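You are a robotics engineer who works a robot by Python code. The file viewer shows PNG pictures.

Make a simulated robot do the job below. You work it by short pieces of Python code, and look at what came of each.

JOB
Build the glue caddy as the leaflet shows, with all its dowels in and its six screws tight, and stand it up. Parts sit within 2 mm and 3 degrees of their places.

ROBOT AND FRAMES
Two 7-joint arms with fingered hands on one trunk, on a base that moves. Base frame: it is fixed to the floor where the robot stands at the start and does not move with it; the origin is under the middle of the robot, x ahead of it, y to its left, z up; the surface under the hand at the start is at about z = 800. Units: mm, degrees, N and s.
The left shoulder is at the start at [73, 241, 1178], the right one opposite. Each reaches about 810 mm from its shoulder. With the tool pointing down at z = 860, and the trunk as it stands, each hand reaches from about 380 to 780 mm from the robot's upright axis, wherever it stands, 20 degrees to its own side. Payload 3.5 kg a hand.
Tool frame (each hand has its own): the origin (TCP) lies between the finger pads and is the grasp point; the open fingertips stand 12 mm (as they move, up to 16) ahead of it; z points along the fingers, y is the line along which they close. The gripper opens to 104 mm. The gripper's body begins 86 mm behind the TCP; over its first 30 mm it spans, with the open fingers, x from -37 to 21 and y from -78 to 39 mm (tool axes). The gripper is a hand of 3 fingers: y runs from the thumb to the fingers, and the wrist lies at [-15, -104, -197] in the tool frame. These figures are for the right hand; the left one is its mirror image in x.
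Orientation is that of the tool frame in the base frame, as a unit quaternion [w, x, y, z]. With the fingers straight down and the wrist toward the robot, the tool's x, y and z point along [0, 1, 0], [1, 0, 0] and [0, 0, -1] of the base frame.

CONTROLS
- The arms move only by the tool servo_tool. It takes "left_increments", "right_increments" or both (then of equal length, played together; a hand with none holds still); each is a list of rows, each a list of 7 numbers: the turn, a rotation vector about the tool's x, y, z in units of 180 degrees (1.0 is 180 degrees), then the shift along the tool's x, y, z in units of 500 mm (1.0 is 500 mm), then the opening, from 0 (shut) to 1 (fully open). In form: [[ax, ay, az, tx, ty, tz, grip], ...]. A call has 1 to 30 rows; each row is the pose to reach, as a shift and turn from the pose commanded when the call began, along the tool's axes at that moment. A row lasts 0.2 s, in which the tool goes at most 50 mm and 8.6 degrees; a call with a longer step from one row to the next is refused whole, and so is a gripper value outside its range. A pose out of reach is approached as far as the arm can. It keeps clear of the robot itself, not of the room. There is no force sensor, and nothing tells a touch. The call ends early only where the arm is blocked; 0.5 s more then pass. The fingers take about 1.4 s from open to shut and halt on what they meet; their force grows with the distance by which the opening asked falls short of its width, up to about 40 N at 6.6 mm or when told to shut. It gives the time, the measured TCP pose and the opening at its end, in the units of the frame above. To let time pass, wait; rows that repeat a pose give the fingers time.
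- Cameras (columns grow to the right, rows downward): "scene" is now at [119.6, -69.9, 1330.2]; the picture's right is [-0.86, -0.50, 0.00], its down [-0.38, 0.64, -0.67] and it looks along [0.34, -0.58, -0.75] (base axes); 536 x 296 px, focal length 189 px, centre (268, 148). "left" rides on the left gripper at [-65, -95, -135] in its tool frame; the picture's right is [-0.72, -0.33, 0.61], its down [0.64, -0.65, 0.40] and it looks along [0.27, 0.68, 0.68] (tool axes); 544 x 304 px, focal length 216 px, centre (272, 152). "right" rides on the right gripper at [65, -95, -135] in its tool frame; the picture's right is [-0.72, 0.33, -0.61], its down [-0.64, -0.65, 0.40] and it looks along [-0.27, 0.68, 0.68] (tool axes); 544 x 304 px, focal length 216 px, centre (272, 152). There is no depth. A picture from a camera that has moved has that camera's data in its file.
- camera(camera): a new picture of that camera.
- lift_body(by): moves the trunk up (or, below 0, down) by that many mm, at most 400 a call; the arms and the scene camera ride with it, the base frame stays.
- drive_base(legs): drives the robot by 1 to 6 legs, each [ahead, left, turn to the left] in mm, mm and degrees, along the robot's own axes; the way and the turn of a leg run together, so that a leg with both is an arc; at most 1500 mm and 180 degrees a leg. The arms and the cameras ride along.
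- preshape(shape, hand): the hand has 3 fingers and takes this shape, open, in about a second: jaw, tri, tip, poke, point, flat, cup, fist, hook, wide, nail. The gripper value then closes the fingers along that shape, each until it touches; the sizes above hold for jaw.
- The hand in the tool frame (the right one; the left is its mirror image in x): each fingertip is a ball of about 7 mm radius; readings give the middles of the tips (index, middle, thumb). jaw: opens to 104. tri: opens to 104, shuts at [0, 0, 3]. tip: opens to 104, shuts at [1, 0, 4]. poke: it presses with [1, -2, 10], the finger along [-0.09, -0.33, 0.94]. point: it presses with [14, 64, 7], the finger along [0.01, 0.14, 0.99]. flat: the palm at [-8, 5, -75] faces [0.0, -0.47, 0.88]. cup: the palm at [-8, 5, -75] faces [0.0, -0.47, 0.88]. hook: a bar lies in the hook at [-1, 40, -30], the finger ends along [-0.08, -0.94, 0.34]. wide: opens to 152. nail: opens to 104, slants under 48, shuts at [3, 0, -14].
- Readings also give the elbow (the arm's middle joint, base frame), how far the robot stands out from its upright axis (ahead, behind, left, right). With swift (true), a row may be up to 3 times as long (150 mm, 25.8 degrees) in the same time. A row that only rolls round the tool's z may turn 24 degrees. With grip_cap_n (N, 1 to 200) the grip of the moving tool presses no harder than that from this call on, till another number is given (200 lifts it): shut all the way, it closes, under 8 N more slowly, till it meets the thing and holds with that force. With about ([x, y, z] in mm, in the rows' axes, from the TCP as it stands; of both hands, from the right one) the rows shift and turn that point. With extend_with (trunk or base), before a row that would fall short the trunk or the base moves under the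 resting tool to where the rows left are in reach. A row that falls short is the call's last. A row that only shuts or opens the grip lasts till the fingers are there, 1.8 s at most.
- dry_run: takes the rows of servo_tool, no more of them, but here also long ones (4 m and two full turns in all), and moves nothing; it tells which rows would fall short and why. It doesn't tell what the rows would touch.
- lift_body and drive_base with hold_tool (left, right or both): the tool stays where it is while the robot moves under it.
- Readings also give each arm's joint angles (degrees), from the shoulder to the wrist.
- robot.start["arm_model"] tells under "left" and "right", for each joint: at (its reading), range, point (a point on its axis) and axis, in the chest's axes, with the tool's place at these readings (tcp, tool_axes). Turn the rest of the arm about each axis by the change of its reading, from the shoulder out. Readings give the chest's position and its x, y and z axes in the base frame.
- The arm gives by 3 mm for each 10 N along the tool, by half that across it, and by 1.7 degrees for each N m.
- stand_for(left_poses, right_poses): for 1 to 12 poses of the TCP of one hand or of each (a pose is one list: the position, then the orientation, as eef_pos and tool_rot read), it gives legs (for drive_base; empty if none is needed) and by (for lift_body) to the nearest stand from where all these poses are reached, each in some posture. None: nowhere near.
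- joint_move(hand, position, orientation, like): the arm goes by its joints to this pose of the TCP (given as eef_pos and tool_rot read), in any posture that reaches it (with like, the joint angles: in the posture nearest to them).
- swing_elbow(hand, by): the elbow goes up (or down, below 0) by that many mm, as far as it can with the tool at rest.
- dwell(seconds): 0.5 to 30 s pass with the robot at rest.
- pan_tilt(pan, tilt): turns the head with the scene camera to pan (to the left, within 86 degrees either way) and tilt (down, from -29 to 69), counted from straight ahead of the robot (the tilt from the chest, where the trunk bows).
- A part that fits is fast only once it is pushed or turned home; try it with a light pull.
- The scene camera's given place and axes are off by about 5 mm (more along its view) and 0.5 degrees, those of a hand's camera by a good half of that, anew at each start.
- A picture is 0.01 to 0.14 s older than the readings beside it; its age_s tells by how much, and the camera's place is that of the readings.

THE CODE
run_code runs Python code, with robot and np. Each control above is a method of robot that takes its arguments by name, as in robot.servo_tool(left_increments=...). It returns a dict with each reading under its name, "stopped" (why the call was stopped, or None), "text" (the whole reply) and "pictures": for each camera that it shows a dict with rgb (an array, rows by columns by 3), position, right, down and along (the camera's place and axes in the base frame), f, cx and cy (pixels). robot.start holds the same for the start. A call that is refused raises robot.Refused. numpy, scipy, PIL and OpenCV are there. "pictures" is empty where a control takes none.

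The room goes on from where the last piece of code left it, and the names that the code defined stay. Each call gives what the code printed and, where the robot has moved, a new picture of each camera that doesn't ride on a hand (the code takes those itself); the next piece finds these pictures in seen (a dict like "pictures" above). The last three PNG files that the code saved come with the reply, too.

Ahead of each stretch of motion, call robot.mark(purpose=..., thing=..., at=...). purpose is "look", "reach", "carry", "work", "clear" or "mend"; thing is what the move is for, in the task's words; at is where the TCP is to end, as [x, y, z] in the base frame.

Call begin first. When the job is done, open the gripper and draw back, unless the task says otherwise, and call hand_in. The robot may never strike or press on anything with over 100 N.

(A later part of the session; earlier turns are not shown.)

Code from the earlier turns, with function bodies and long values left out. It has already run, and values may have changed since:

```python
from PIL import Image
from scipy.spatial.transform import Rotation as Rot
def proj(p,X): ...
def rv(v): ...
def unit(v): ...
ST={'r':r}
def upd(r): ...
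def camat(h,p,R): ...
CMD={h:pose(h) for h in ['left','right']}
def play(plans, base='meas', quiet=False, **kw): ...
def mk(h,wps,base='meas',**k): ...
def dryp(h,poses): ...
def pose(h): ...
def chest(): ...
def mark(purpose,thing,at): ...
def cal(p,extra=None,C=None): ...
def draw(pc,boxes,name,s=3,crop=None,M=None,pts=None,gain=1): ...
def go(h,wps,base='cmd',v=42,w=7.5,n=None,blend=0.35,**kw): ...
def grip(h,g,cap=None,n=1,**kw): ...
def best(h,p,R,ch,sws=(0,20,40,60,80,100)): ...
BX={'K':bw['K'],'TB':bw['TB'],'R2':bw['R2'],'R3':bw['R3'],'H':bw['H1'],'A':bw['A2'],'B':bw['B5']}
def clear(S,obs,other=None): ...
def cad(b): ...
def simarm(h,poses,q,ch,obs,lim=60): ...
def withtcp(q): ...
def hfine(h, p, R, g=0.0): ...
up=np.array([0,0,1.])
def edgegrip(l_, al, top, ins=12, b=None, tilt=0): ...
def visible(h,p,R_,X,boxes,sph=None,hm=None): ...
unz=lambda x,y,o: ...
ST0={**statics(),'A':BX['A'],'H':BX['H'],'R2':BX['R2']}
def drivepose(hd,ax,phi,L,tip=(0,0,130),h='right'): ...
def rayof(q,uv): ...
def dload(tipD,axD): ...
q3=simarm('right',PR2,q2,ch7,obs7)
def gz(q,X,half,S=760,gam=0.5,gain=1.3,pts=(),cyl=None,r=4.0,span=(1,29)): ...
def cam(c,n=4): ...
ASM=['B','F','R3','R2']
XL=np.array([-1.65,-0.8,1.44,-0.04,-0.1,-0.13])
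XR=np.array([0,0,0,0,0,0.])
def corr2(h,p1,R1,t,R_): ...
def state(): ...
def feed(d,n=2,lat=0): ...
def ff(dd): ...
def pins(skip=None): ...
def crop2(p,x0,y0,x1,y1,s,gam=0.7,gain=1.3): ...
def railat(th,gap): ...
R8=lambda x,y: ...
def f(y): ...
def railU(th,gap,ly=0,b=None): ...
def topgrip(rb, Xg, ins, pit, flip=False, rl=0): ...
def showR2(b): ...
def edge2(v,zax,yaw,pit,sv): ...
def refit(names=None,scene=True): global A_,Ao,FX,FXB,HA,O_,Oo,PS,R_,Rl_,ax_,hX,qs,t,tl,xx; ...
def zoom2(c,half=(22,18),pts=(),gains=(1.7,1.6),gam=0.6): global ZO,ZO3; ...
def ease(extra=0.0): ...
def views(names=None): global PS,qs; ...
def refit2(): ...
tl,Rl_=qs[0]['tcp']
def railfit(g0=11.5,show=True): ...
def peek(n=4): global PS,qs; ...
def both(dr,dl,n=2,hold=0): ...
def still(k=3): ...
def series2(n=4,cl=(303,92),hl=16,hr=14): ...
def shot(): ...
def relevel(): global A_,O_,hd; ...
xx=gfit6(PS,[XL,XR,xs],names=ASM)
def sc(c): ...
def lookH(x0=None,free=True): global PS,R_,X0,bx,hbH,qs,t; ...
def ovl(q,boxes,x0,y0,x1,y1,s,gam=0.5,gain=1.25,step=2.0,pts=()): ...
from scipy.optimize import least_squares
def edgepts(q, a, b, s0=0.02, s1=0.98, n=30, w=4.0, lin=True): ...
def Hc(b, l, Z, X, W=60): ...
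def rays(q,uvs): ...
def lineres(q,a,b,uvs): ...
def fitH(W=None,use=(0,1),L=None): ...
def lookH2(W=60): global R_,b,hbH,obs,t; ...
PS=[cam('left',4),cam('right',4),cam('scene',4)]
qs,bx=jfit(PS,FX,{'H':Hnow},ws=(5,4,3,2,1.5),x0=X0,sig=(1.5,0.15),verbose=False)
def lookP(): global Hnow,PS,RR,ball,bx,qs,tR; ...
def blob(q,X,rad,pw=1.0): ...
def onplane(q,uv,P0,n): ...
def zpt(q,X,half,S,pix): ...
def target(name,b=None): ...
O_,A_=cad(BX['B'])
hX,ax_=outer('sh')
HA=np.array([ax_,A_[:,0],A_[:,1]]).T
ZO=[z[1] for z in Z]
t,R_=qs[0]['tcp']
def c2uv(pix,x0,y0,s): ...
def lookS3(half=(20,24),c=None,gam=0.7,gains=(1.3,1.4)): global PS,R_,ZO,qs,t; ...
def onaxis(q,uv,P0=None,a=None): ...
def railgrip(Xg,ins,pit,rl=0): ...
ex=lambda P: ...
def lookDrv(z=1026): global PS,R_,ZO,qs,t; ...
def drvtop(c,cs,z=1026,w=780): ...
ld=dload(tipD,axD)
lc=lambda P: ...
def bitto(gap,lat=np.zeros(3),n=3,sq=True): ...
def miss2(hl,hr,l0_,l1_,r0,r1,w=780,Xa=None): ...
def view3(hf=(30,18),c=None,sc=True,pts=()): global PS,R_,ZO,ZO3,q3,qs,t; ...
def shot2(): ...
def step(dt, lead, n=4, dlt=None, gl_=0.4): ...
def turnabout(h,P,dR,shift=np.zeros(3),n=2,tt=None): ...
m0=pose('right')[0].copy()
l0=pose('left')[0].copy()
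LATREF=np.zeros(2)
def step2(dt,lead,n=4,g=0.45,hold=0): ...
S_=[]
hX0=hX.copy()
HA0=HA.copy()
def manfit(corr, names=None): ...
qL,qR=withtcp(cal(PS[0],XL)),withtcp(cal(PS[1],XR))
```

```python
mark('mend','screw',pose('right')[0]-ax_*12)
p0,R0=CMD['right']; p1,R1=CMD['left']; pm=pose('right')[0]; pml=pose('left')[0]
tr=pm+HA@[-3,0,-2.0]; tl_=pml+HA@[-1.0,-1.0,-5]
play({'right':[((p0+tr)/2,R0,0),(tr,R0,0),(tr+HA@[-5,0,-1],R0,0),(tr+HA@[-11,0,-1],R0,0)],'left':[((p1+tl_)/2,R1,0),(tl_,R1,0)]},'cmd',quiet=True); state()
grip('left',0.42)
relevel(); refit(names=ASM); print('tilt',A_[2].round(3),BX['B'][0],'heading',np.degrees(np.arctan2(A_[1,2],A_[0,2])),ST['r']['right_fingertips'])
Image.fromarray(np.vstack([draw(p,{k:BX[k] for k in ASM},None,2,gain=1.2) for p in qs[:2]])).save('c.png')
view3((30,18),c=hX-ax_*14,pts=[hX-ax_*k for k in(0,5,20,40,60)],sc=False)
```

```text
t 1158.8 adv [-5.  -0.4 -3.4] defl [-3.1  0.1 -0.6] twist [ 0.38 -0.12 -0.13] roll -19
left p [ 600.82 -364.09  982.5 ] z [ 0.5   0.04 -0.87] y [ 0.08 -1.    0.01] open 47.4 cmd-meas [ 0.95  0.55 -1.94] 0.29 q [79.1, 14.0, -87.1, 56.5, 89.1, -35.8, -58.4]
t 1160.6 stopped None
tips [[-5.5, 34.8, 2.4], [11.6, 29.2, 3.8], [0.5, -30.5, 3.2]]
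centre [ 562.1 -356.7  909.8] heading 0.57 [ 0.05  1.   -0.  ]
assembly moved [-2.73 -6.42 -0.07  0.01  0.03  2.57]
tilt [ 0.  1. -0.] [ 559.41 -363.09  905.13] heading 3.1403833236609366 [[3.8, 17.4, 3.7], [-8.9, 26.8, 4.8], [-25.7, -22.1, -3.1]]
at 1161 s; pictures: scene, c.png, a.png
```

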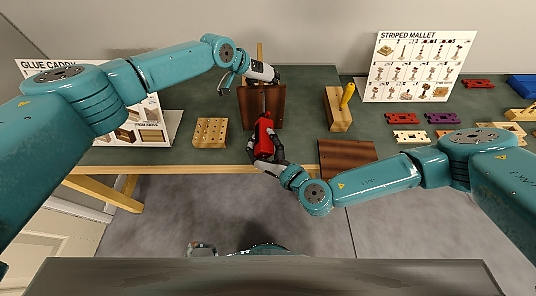

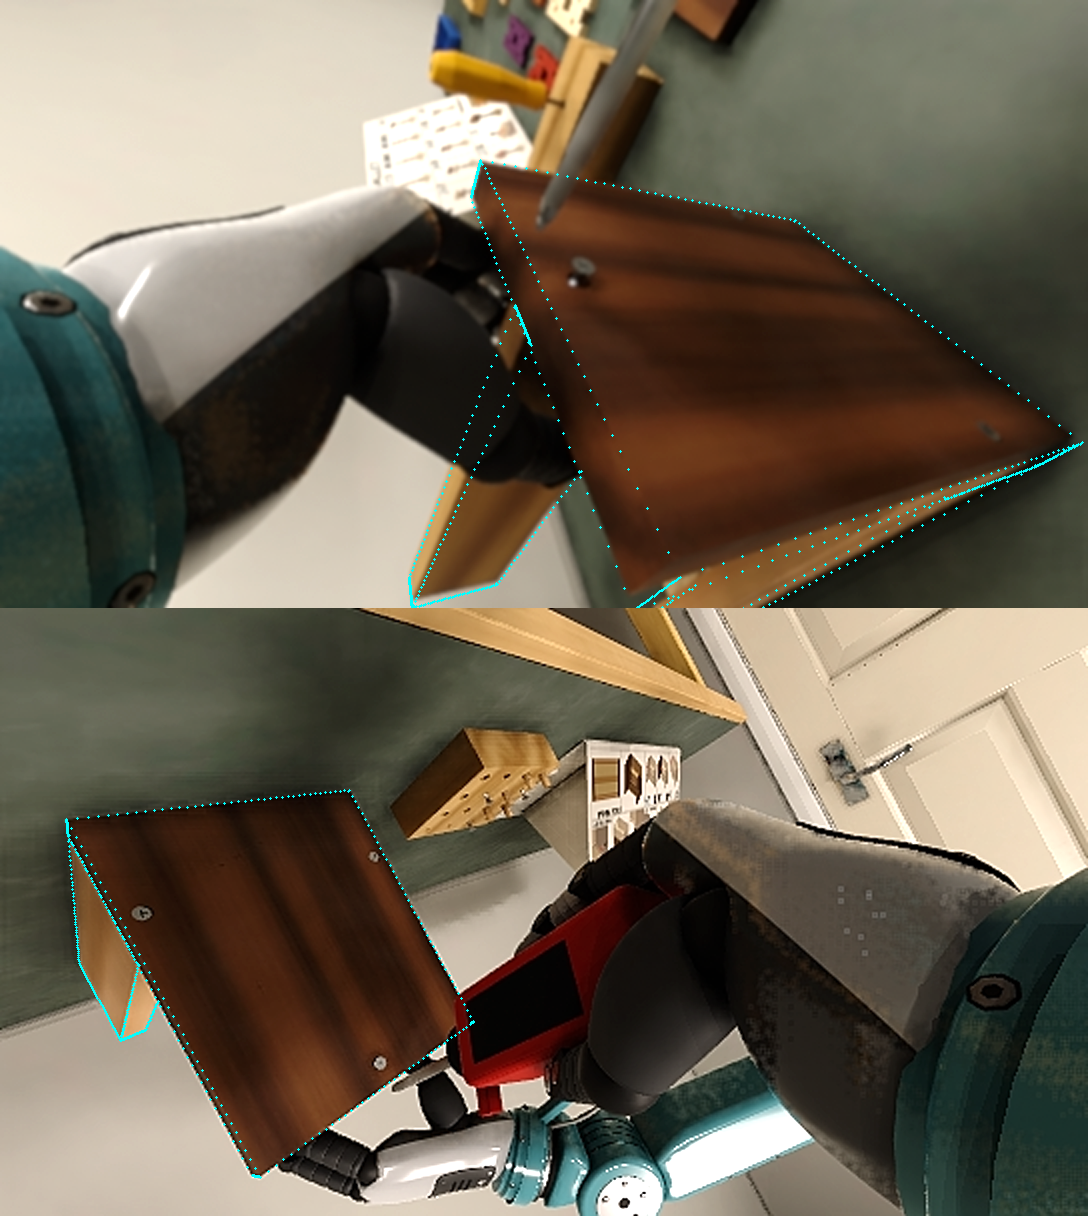

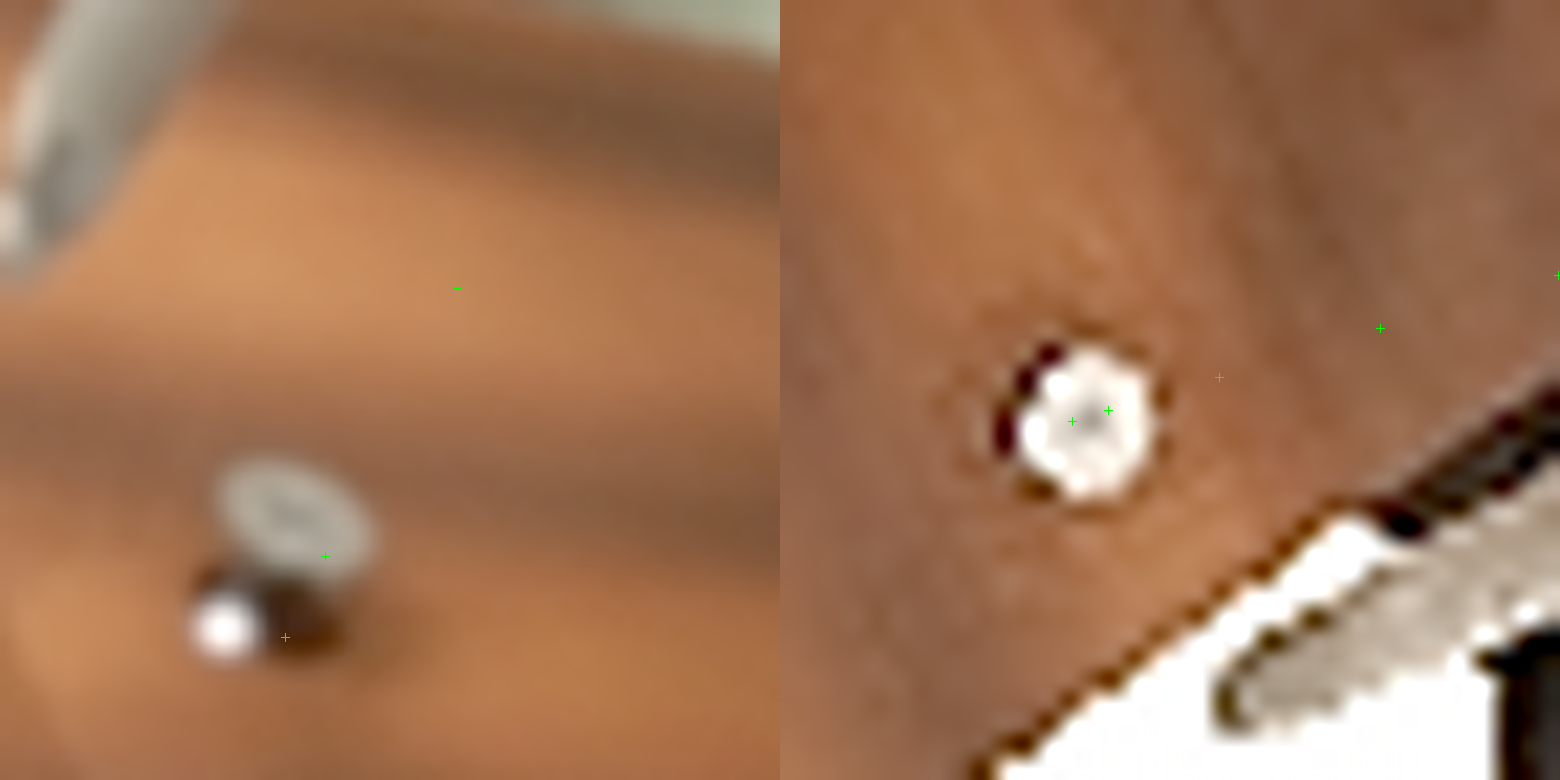

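```python
view3((70,30),c=hX-ax_*42+up*14,pts=[hX-ax_*k for k in(0,5,20,40,60)])
```

```text
at 1161 s; pictures: a.png, b.png
```

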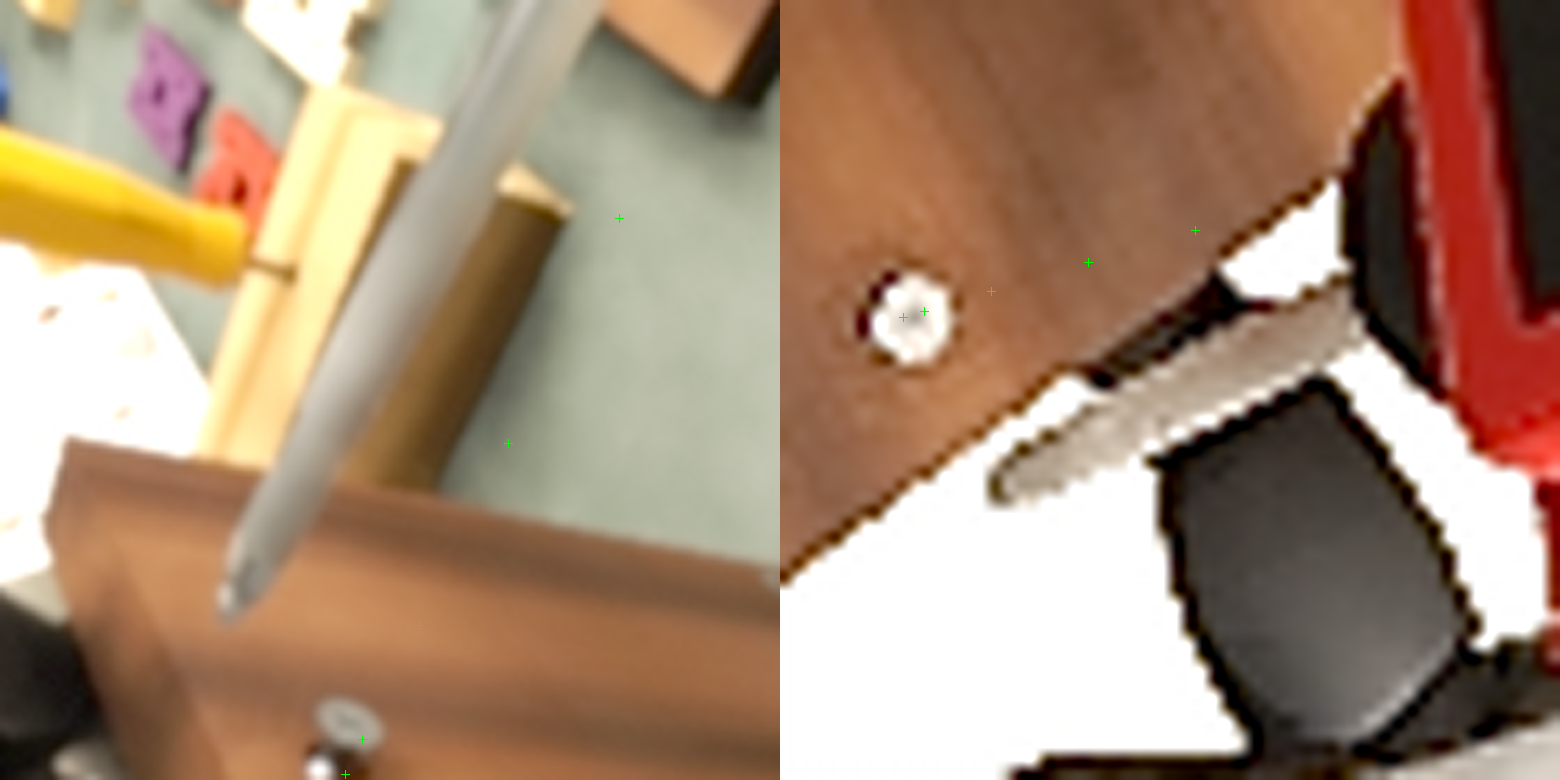

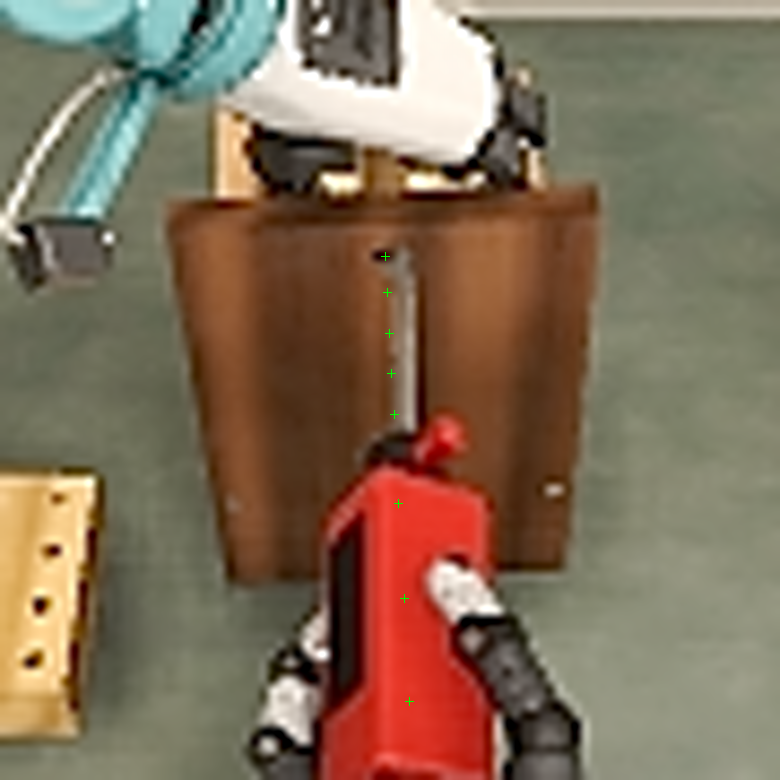

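```python
def bitline(l,r,sc=None,tipl=None,tipr=None):
    pl=[]
    for q,Z_,pp_,o in((qs[0],ZO[0],l,0),(qs[1],ZO[1],r,780))+(((q3,gz(q3,hX-ax_*70,45,S=780)[1],sc,0),) if sc else ()):
        if pp_ is None: continue
        ry=[unit(rayof(q,unz(p[0]-o,p[1],Z_))) for p in pp_]; pl.append((unit(np.cross(*ry)),q['position']))
    N=np.array([p[0] for p in pl]); d=np.linalg.svd(N)[2][-1]; d*=np.sign(d@ax_)
    P=np.linalg.lstsq(np.vstack([N,d]),[*[n@c for n,c in pl],d@(hX-ax_*30)],rcond=None)[0]
    ss=[onaxis(qs[0],unz(*l[1],ZO[0]),P,d)[0]]; tip=P+d*ss[0]
    print('dir',(HA.T@d).round(3),'tip-hole',(HA.T@(tip-hX)).round(1),'tool',(R_.T@(tip-t)).round(1),(R_.T@d).round(3),'res',[round(n@(P-c),1) for n,c in pl],(N@d).round(3)); return R_.T@(tip-t),R_.T@d
tipD,axD=bitline([(565,0),(228,615)],[(1345,312),(998,488)],[(408,775),(402,255)])
obs=dict(ST0); obs.pop('red'); obs.update({k:BX[k] for k in ASM})
for lg,al,ins in((34,-15,70),(38,-10,72),(32,-20,66),(40,0,74)):
    pg,Rg=edgegrip(lg,al,'fingers',ins); S=hfine('left',pg,Rg,0.4); pr_,Rr_=drivepose(hX,ax_,25,-2,tip=(0,0,160)); Ld=np.c_[pr_+ld[:,:3]@Rr_.T,ld[:,3]]
    print(lg,al,ins,best('left',pg,Rg,chest())[:1],{k:round(v) for k,v in clear(S,obs,Ld).items() if v<40},visible('left',pg,Rg,[hX,hX-ax_*20,hX-ax_*45],[BX[k] for k in ASM])[0],(A_.T@(camat('left',pg,Rg)['position']-O_)).round(0))
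```

```text
dir [ 0.99 -0.04  0.12] tip-hole [-14.5  -6.3  17.3] tool [-12.8 -14.2 152.4] [-0.01 -0.09  1.  ] res [np.float64(-0.3), np.float64(-0.3), np.float64(0.1)] [-0. -0.  0.]
34 -15 70 [(44, 80, array([ 72.,  21., -85.,  75.,  41., -53.,  75.]))] {'B': -2, 'H': 11, 'other': 32} [ True  True  True] [   8.  286. -104.]
38 -10 72 [(42, 80, array([ 73.,  19., -85.,  74.,  40., -58.,  73.]))] {'B': -1, 'H': 14, 'other': 30} [ True  True  True] [  -0.  282. -104.]
32 -20 66 [(46, 80, array([ 71.,  23., -84.,  76.,  42., -49.,  76.]))] {'B': -1, 'H': 8, 'other': 34} [ True  True  True] [  19.  292. -104.]
40 0 74 [(37, 80, array([ 74.,  14., -86.,  70.,  37., -66.,  70.]))] {'B': 0, 'H': 8, 'other': 20} [False  True False] [ -23.  271. -104.]
at 1161 s; pictures: none, as the robot has not moved
```

```python
pg,Rg=edgegrip(38,-10,'fingers',70); pl,Rl0=CMD['left']
s1=(pl-Rl0[:,2]*45+up*14,Rl0,0.42); pre=(pg-Rg[:,2]*98,Rg,0.42)
PL=mk('left',[s1,pre,(pg,Rg,0.42)],'cmd',blend=0.25); simarm('left',PL,np.array(ST['r']['left_joint angles']),chest(),obs); dryp('left',PL)
Xh=hX-ax_*5.3; dR=Rot.align_vectors([ax_],[R_@axD])[0].as_matrix(); R1=dR@R_; p1=Xh-ax_*9-R1@tipD; pcR,RcR=corr2('right',p1,R1,t,R_)
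PR=mk('right',[(pcR,RcR,0.0)],'cmd',n=4); dryp('right',PR); ld=dload(tipD,axD); Ld=np.c_[t+ld[:,:3]@R_.T,ld[:,3]]
cl=[round(min(clear(hfine('left',*x),{k:obs[k] for k in ASM},Ld).values())) for x in PL]; print(cl)
```

```text
n 18 err 0.0 jm 39 [ 70.  19. -81.  74.  38. -59.  71.] sw 76 elbow [ 269.  -72. 1169.] {'B': (-5, 17), 'H': (13, 0)}
every row is in reach
left fingertips at the last pose, as now bent (base frame): [[431.0, -525.0, 939.0], [430.0, -507.0, 935.0], [371.0, -497.0, 937.0]]
every row is in reach
right fingertips at the last pose, as now bent (base frame): [[219.0, -478.0, 972.0], [225.0, -464.0, 980.0], [210.0, -499.0, 1016.0]]
[1, 9, 12, 12, 11, 11, 11, 11, 11, 13, 15, 17, 19, 21, 17, 11, 11, 0]
at 1161 s; pictures: scene
```

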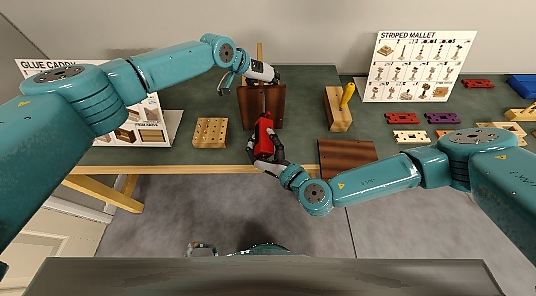

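```python
mark('mend','first end panel',pg)
r=play({'left':PL,'right':PR},'cmd'); print('short' in r['text'])
for k in range(4):
    df=CMD['left'][0]-pose('left')[0]; print((A_.T@df).round(1),(A_.T@(pose('left')[0]-O_)).round(1))
    if df[2]<-4.0: break
    go('left',[(CMD['left'][0]+Rg[:,2]*5,CMD['left'][1])],n=1,quiet=True)
print((A_.T@(CMD['left'][0]-pose('left')[0])).round(1),(A_.T@(pose('left')[0]-O_)).round(1),ST['r']['left_fingertips'])
refit(names=ASM); print('left tcp in caddy',(A_.T@(tl-O_)).round(1),A_[2].round(3))
Image.fromarray(np.vstack([draw(p,{k:BX[k] for k in ASM},None,2,gain=1.2) for p in qs[:2]])).save('c.png')
```

```text
left p [ 556.78 -325.38  942.  ] z [ 0.01 -0.18 -0.98] y [1.   0.06 0.  ] open 43.7 cmd-meas [ 0.56  0.23 -1.87] 0.2 q [73.2, 19.6, -85.9, 74.8, 40.1, -57.5, 73.9]
right p [ 382.51 -377.71  982.3 ] z [ 0.99  0.14 -0.04] y [-0.14  0.9  -0.41] open 25.1 cmd-meas [-1.82 -0.72  0.57] 0.57 q [67.4, 29.6, -114.9, 120.2, -32.9, -56.9, -8.0]
t 1164.7 stopped None
False
[ 0.2 -1.9  0.6] [ 37.8 141.9  -9.6]
[-0.1 -1.9  0.4] [ 37.2 137.   -9.4]
[-1.4 -3.2 -0.2] [ 37.6 133.4  -8.8]
[-0.2 -5.2 -1.1] [ 35.6 130.5  -7.9]
[-0.2 -5.2 -1.1] [ 35.6 130.5  -7.9] [[-5.5, 29.1, 3.9], [11.6, 29.2, 3.8], [0.5, -30.5, 3.2]]
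assembly moved [-0.27 -1.38 -0.81  0.1  -0.01  0.5 ]
left tcp in caddy [ 38.2 132.1  -6.2] [ 0.  1. -0.]
at 1167 s; pictures: scene, c.png
```

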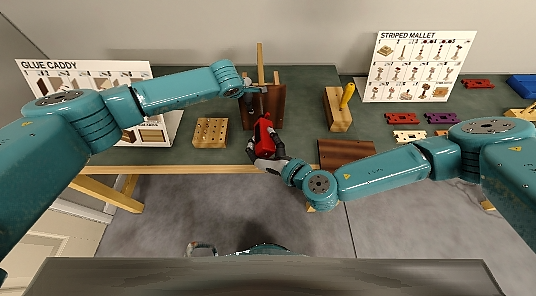

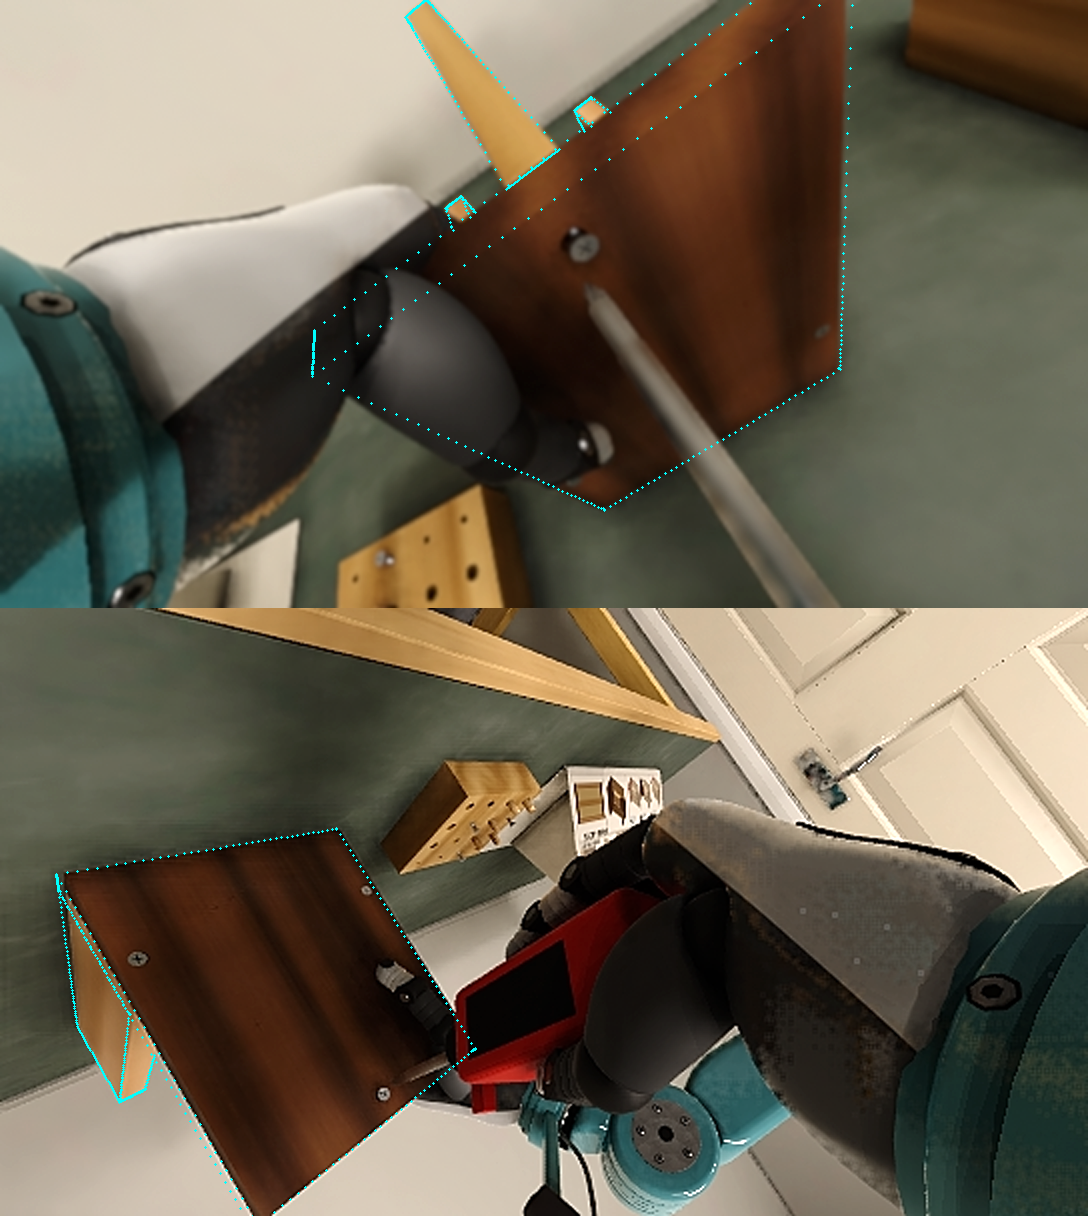

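```python
pl,Rl0=CMD['left']; go('left',[(pl+A_@[0,0,-1.5],Rl0,0.3)],n=1,quiet=True)
grip('left',0.0,cap=40)
pl,Rl0=CMD['left']; r=go('left',[(pl+A_@[0,-11.5,-2.0],Rl0,0.0)],n=3)
print((A_.T@(CMD['left'][0]-pose('left')[0])).round(1),ST['r']['left_fingertips'])
refit(names=ASM); print('left tcp in caddy',(A_.T@(tl-O_)).round(1),A_[2].round(3))
view3((60,26),c=hX-ax_*38,pts=[hX-ax_*k for k in(0,5,20,40,60)])
```

```text
left p [ 558.28 -327.8   929.6 ] z [ 0.01 -0.18 -0.98] y [1.   0.06 0.  ] open 9.6 cmd-meas [-2.29 -0.04 -4.24] 0.41 q [72.0, 18.6, -86.0, 72.7, 39.0, -56.1, 73.8]
t 1168.9 stopped None
tips [[-6.9, 9.1, 3.7], [10.0, 10.0, 2.5], [0.1, -15.6, 2.2]]
left p [ 558.43 -327.1   930.3 ] z [ 0.02 -0.18 -0.98] y [1.   0.05 0.01] open 9.2 cmd-meas [ -4.45  -0.85 -16.44] 0.52 q [71.7, 18.4, -85.8, 72.2, 38.6, -55.7, 73.6]
t 1169.7 stopped None
[ -0.6 -16.4  -4.5] [[-7.0, 8.2, 4.0], [10.0, 10.0, 2.5], [0.1, -15.6, 2.2]]
assembly moved [ 0.02  1.11  0.19 -0.07  0.05 -0.35]
left tcp in caddy [ 37.  131.6  -6.1] [ 0.  1. -0.]
at 1170 s; pictures: scene, a.png, b.png
```

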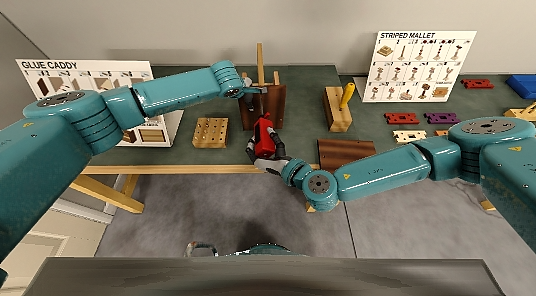

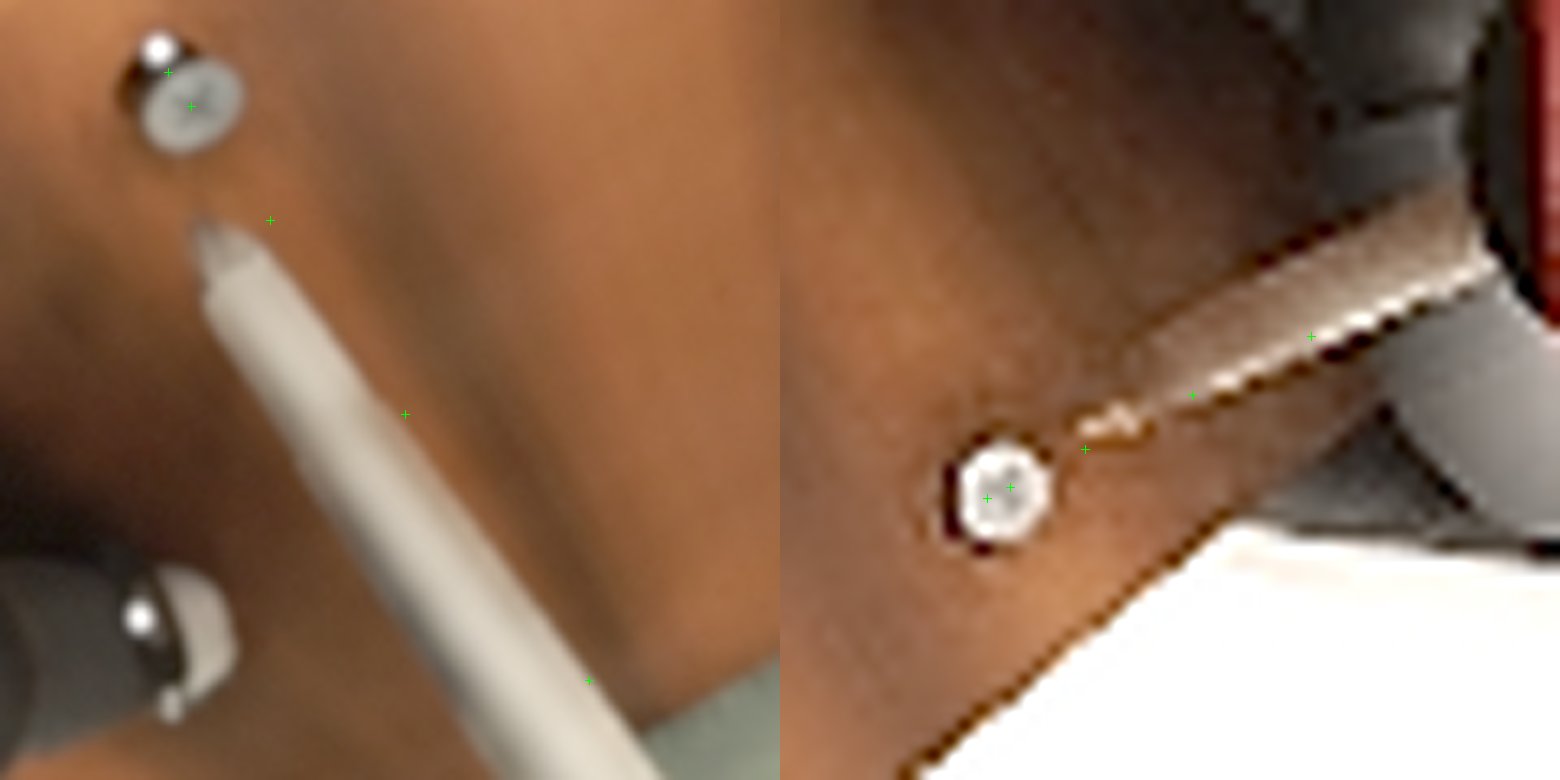

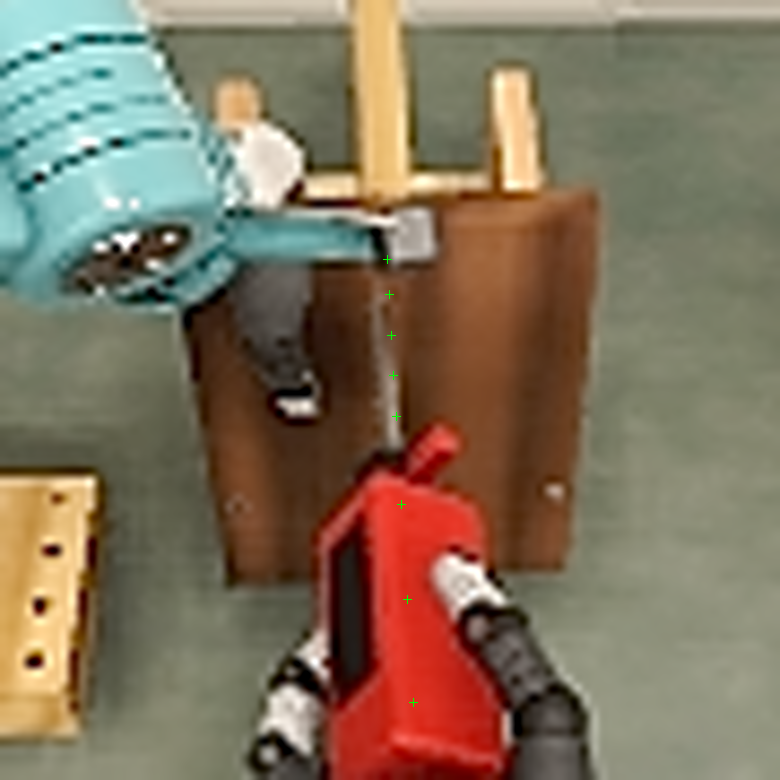

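```python
tipD,axD=bitline([(578,770),(203,220)],[(1480,225),(1075,415)])
Xh=hX-ax_*5.0
mark('work','screw',Xh-R_@tipD)
bitto(2.5,n=3)
view3((40,20),c=hX-ax_*22,pts=[hX-ax_*k for k in(20,40)],sc=False)
```

```text
dir [ 1.    0.02 -0.01] tip-hole [-14.2   4.2  -2.2] tool [-11.4 -10.1 153.4] [ 0.   -0.06  1.  ] res [np.float64(-0.0), np.float64(0.0)] [0. 0.]
move [ 6.7 -0.9 -0.1]
right p [ 388.63 -379.05  981.9 ] z [ 0.99  0.12 -0.03] y [-0.12  0.9  -0.42] open 24.9 cmd-meas [-1.22  0.07  0.89] 0.37 q [67.1, 29.3, -114.4, 119.0, -33.0, -57.2, -7.9]
t 1171.3 stopped None
[-1.2  0.1  0.9] [[8.0, 14.7, 3.1], [-9.0, 25.9, 4.5], [-24.2, -24.2, -1.2]]
at 1171 s; pictures: scene, a.png
```

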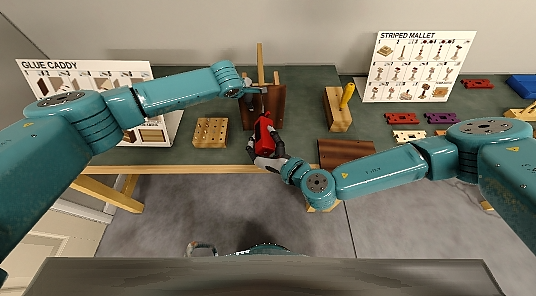

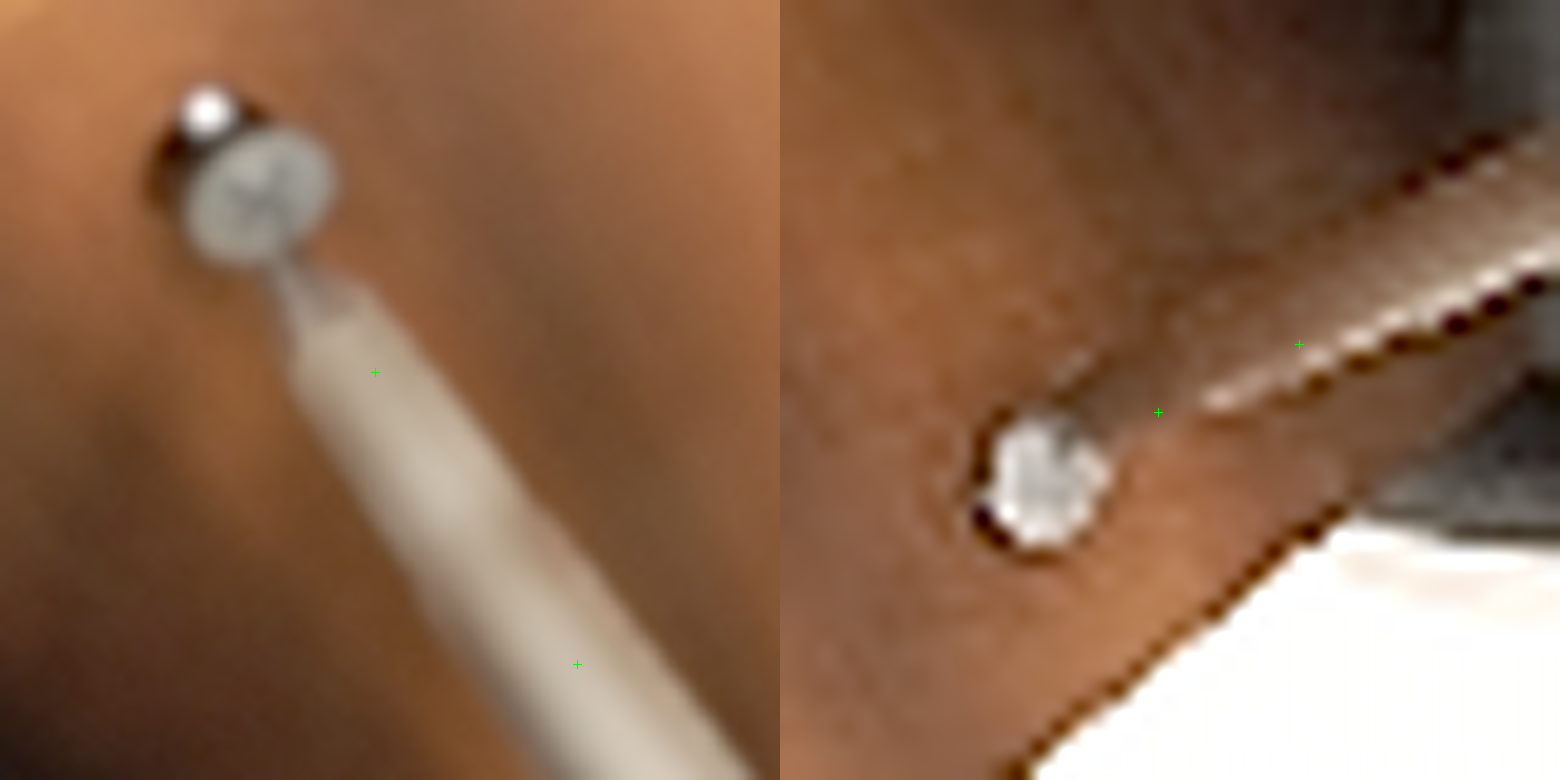

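```python
o=miss2((261,197),(1046,480),(643,770),(277,255),(1555,198),(1075,425),Xa=hX-ax_*5)
m0=pose('right')[0].copy(); l0=pose('left')[0].copy()
feed(0.8,n=2,lat=-HA@[0,*o])
view3((40,20),c=hX-ax_*22,sc=False)
```

```text
normals [[-1.0, 0.01], [0.19, -0.98]] d [-1.09  2.39] bit-head (l,Z) [ 1.07 -2.23]
t 1172.2 adv [ 1.4 -0.5  4.1] defl [-1.8 -0.5 -1. ] twist [ 0.25 -0.32 -0.  ] roll -31
at 1172 s; pictures: scene, a.png
```

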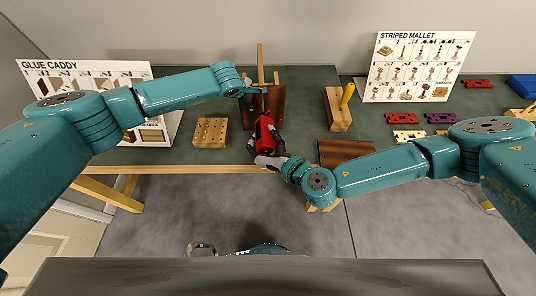

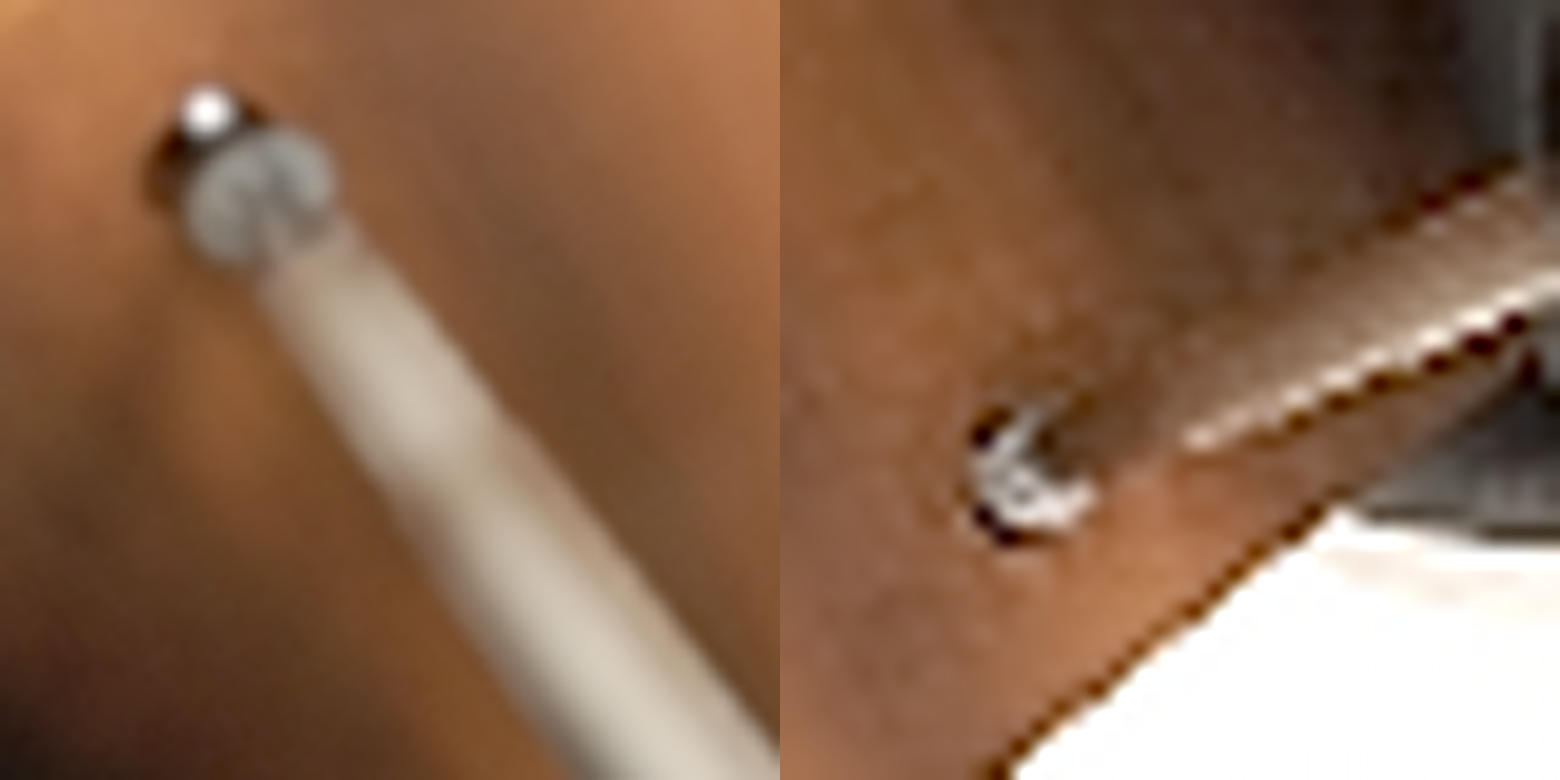

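```python
def shot3():
    a=cal(cam('left',3),xx[0]); b=cal(cam('right',2),xx[1])
    return np.vstack([gz(a,hX-ax_*5,20,S=390,gam=0.65,gain=1.4)[0],gz(b,hX-ax_*10,14,S=390,gam=0.65,gain=1.45)[0]])
feed(3.5,n=2); m0=pose('right')[0].copy(); base0=CMD['right'][0].copy(); S_=[shot3()]
both(14,-2.0,n=3,hold=2); S_.append(shot3())
both(2.0,0,n=2,hold=3); S_.append(shot3())
Image.fromarray(np.hstack(S_)).save('a.png'); print(ST['r']['right_fingertips'])
```

```text
t 1172.9 adv [ 2.7 -0.5  3.7] defl [ 0.4 -0.5 -0.6] twist [ 0.21 -0.16 -0.02] roll -33
t 1173.9 adv [ 3.9 -1.1  0.8] defl [10.5 -2.8  2.1] twist [-0.85 -0.13 -0.66] roll -39
   left defl [ -6.1  -0.7 -16.5] left moved [-0.3  0.1  0.1]
t 1175.4 adv [ 4.3 -0.8  1.4] defl [12.1 -3.7  2. ] twist [-1.14  0.04 -0.76] roll -39
   left defl [ -6.2  -0.6 -16.5] left moved [-0.2  0.   0.1]
[[9.5, 12.9, 1.7], [-8.8, 25.7, 4.6], [-27.0, -21.4, -3.6]]
at 1176 s; pictures: scene, a.png
```

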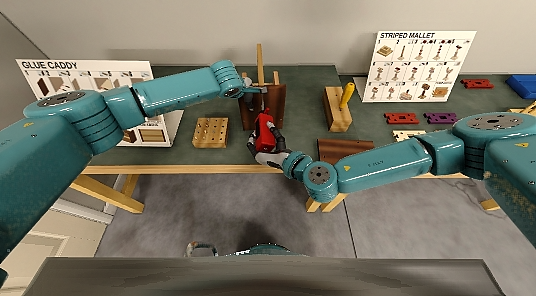

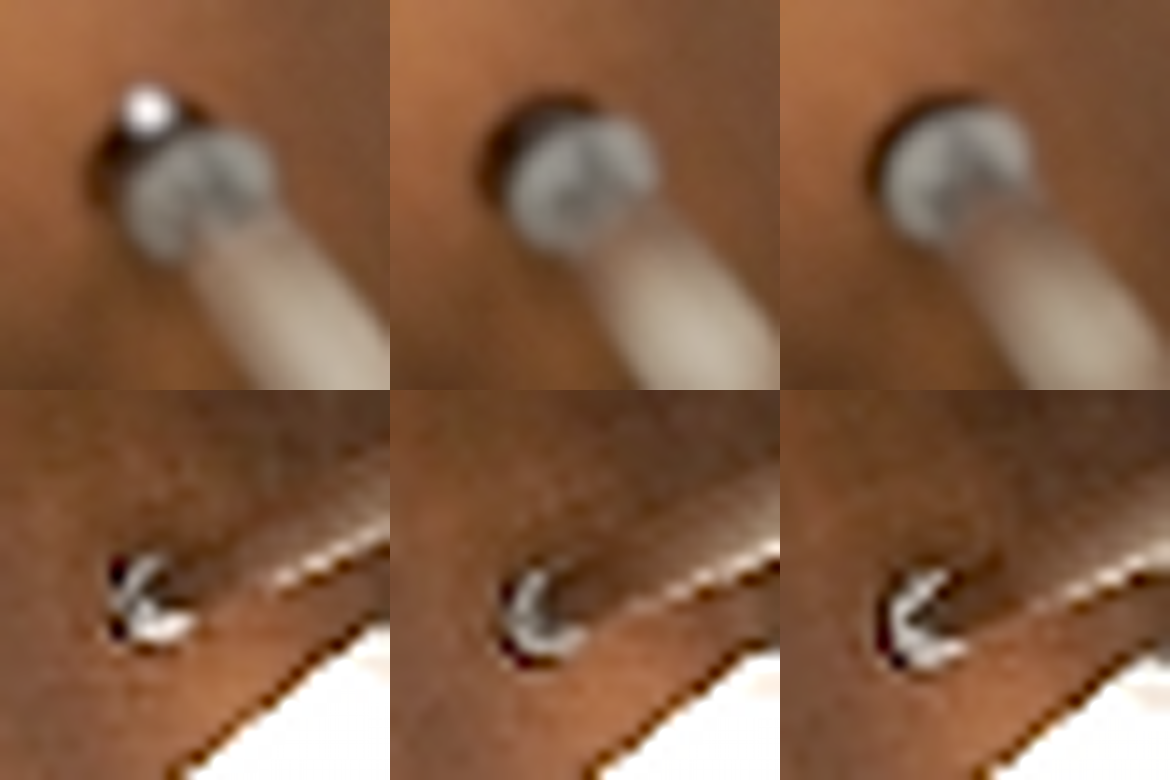

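```python
S_=[]
for k in range(3):
    both(1.2,0,n=2,hold=3); S_.append(shot3())
Image.fromarray(np.hstack(S_)).save('a.png'); print(ST['r']['right_fingertips'])
```

```text
t 1178.8 adv [ 7.9 -0.2  1.1] defl [ 9.7 -4.5  2.6] twist [-1.11 -0.12 -0.74] roll -38
   left defl [ -6.3  -0.5 -16.5] left moved [-0.2 -0.1  0.1]
t 1180.3 adv [ 8.1 -0.3  1.6] defl [10.7 -4.8  2.4] twist [-1.11 -0.12 -0.74] roll -37
   left defl [ -6.4  -0.6 -16.5] left moved [-0.1 -0.   0.1]
t 1181.8 adv [ 7.6 -2.1  2.7] defl [12.4 -3.3  1.6] twist [-1.11 -0.12 -0.74] roll -39
   left defl [ -6.4  -0.6 -16.5] left moved [-0.1 -0.   0.1]
[[9.5, 12.9, 1.7], [-9.2, 27.2, 5.0], [-27.7, -20.5, -4.4]]
at 1182 s; pictures: scene, a.png
```

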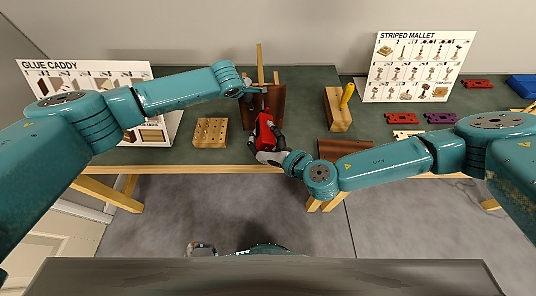

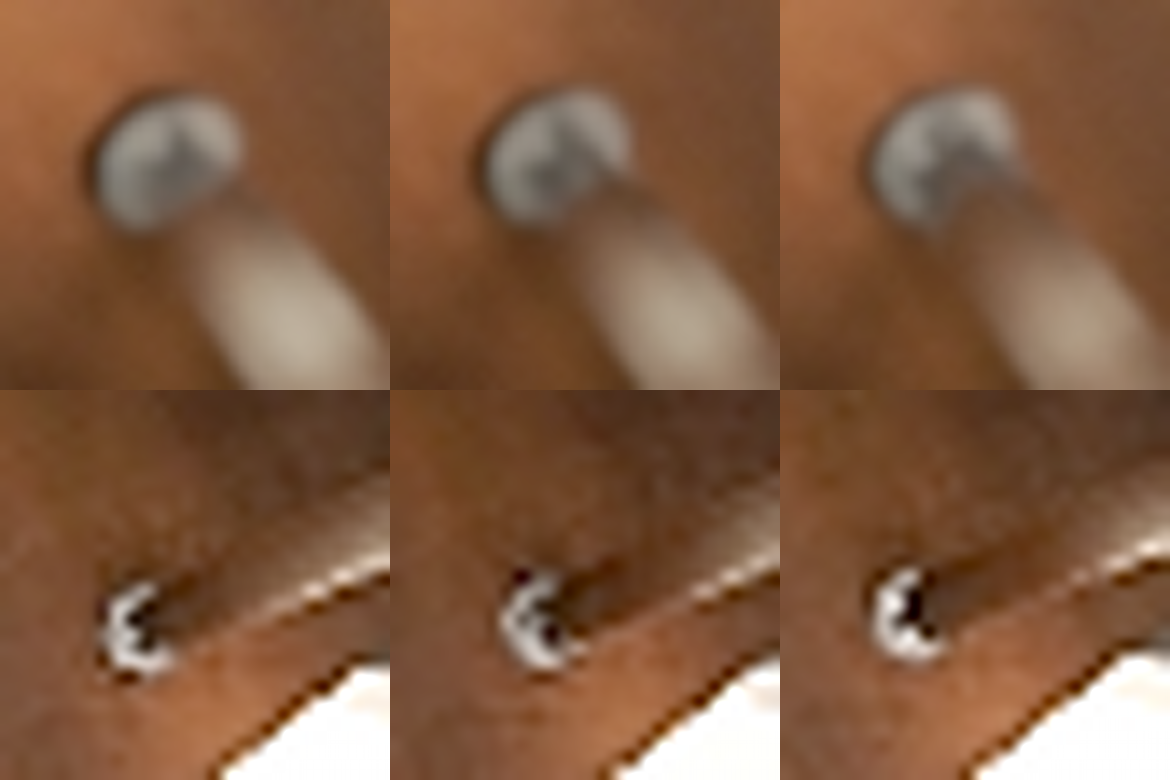

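```python
S_=[]
both(2.3,-0.5,n=2,hold=3); S_.append(shot3())
for k in range(2):
    r=upd(robot.dwell(seconds=1.0)); state(); S_.append(shot3())
Image.fromarray(np.hstack(S_)).save('a.png'); print(ST['r']['right_fingertips'])
```

```text
t 1183.6 adv [10.9 -1.9  1.4] defl [11.4 -4.1  3.5] twist [-1.27 -0.15 -0.75] roll -39
   left defl [ -6.8  -0.5 -16.5] left moved [-0.2 -0.2  0.1]
t 1185.0 adv [11.4 -2.   1.5] defl [10.9 -3.9  3.4] twist [-1.18 -0.15 -0.82] roll -38
t 1186.2 adv [12.5 -2.3  1.3] defl [ 9.8 -3.6  3.6] twist [-1.3   0.   -0.77] roll -38
[[9.0, 13.4, 0.9], [-8.9, 28.2, 5.5], [-27.7, -20.5, -4.4]]
at 1186 s; pictures: scene, a.png
```

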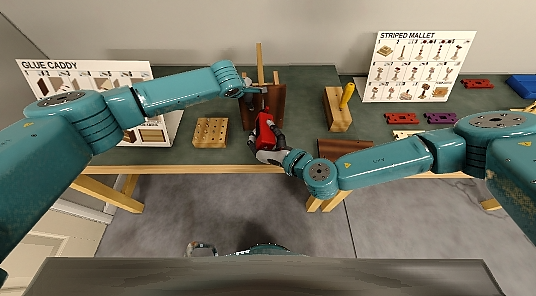

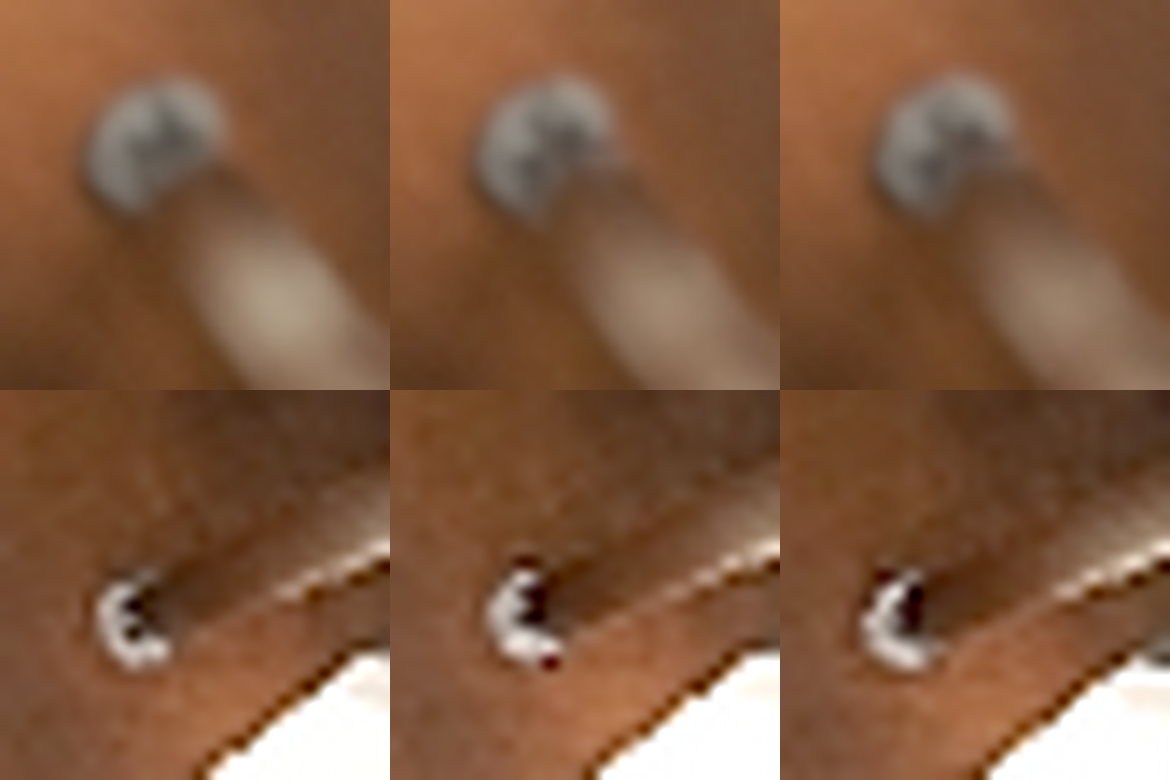

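```python
S_=[]
both(5.5,-1.0,n=2,hold=3); S_.append(shot3())
for k in range(2):
    r=upd(robot.dwell(seconds=1.0)); state(); S_.append(shot3())
Image.fromarray(np.hstack(S_)).save('a.png'); print(ST['r']['right_fingertips'])
```

```text
t 1187.2 adv [13.2 -3.1  3. ] defl [14.6 -4.2  3.2] twist [-1.63  0.05 -1.11] roll -42
   left defl [ -7.7  -0.4 -16.6] left moved [-0.3 -0.2  0.2]
t 1188.2 adv [13.8 -3.1  3.1] defl [14.  -4.2  3.1] twist [-1.61  0.06 -1.15] roll -42
t 1189.2 adv [13.4 -2.9  3.3] defl [14.4 -4.4  2.9] twist [-1.61 -0.02 -1.12] roll -42
[[8.5, 11.3, 0.2], [-8.9, 28.2, 5.5], [-29.7, -20.3, -5.0]]
at 1190 s; pictures: scene, a.png
```

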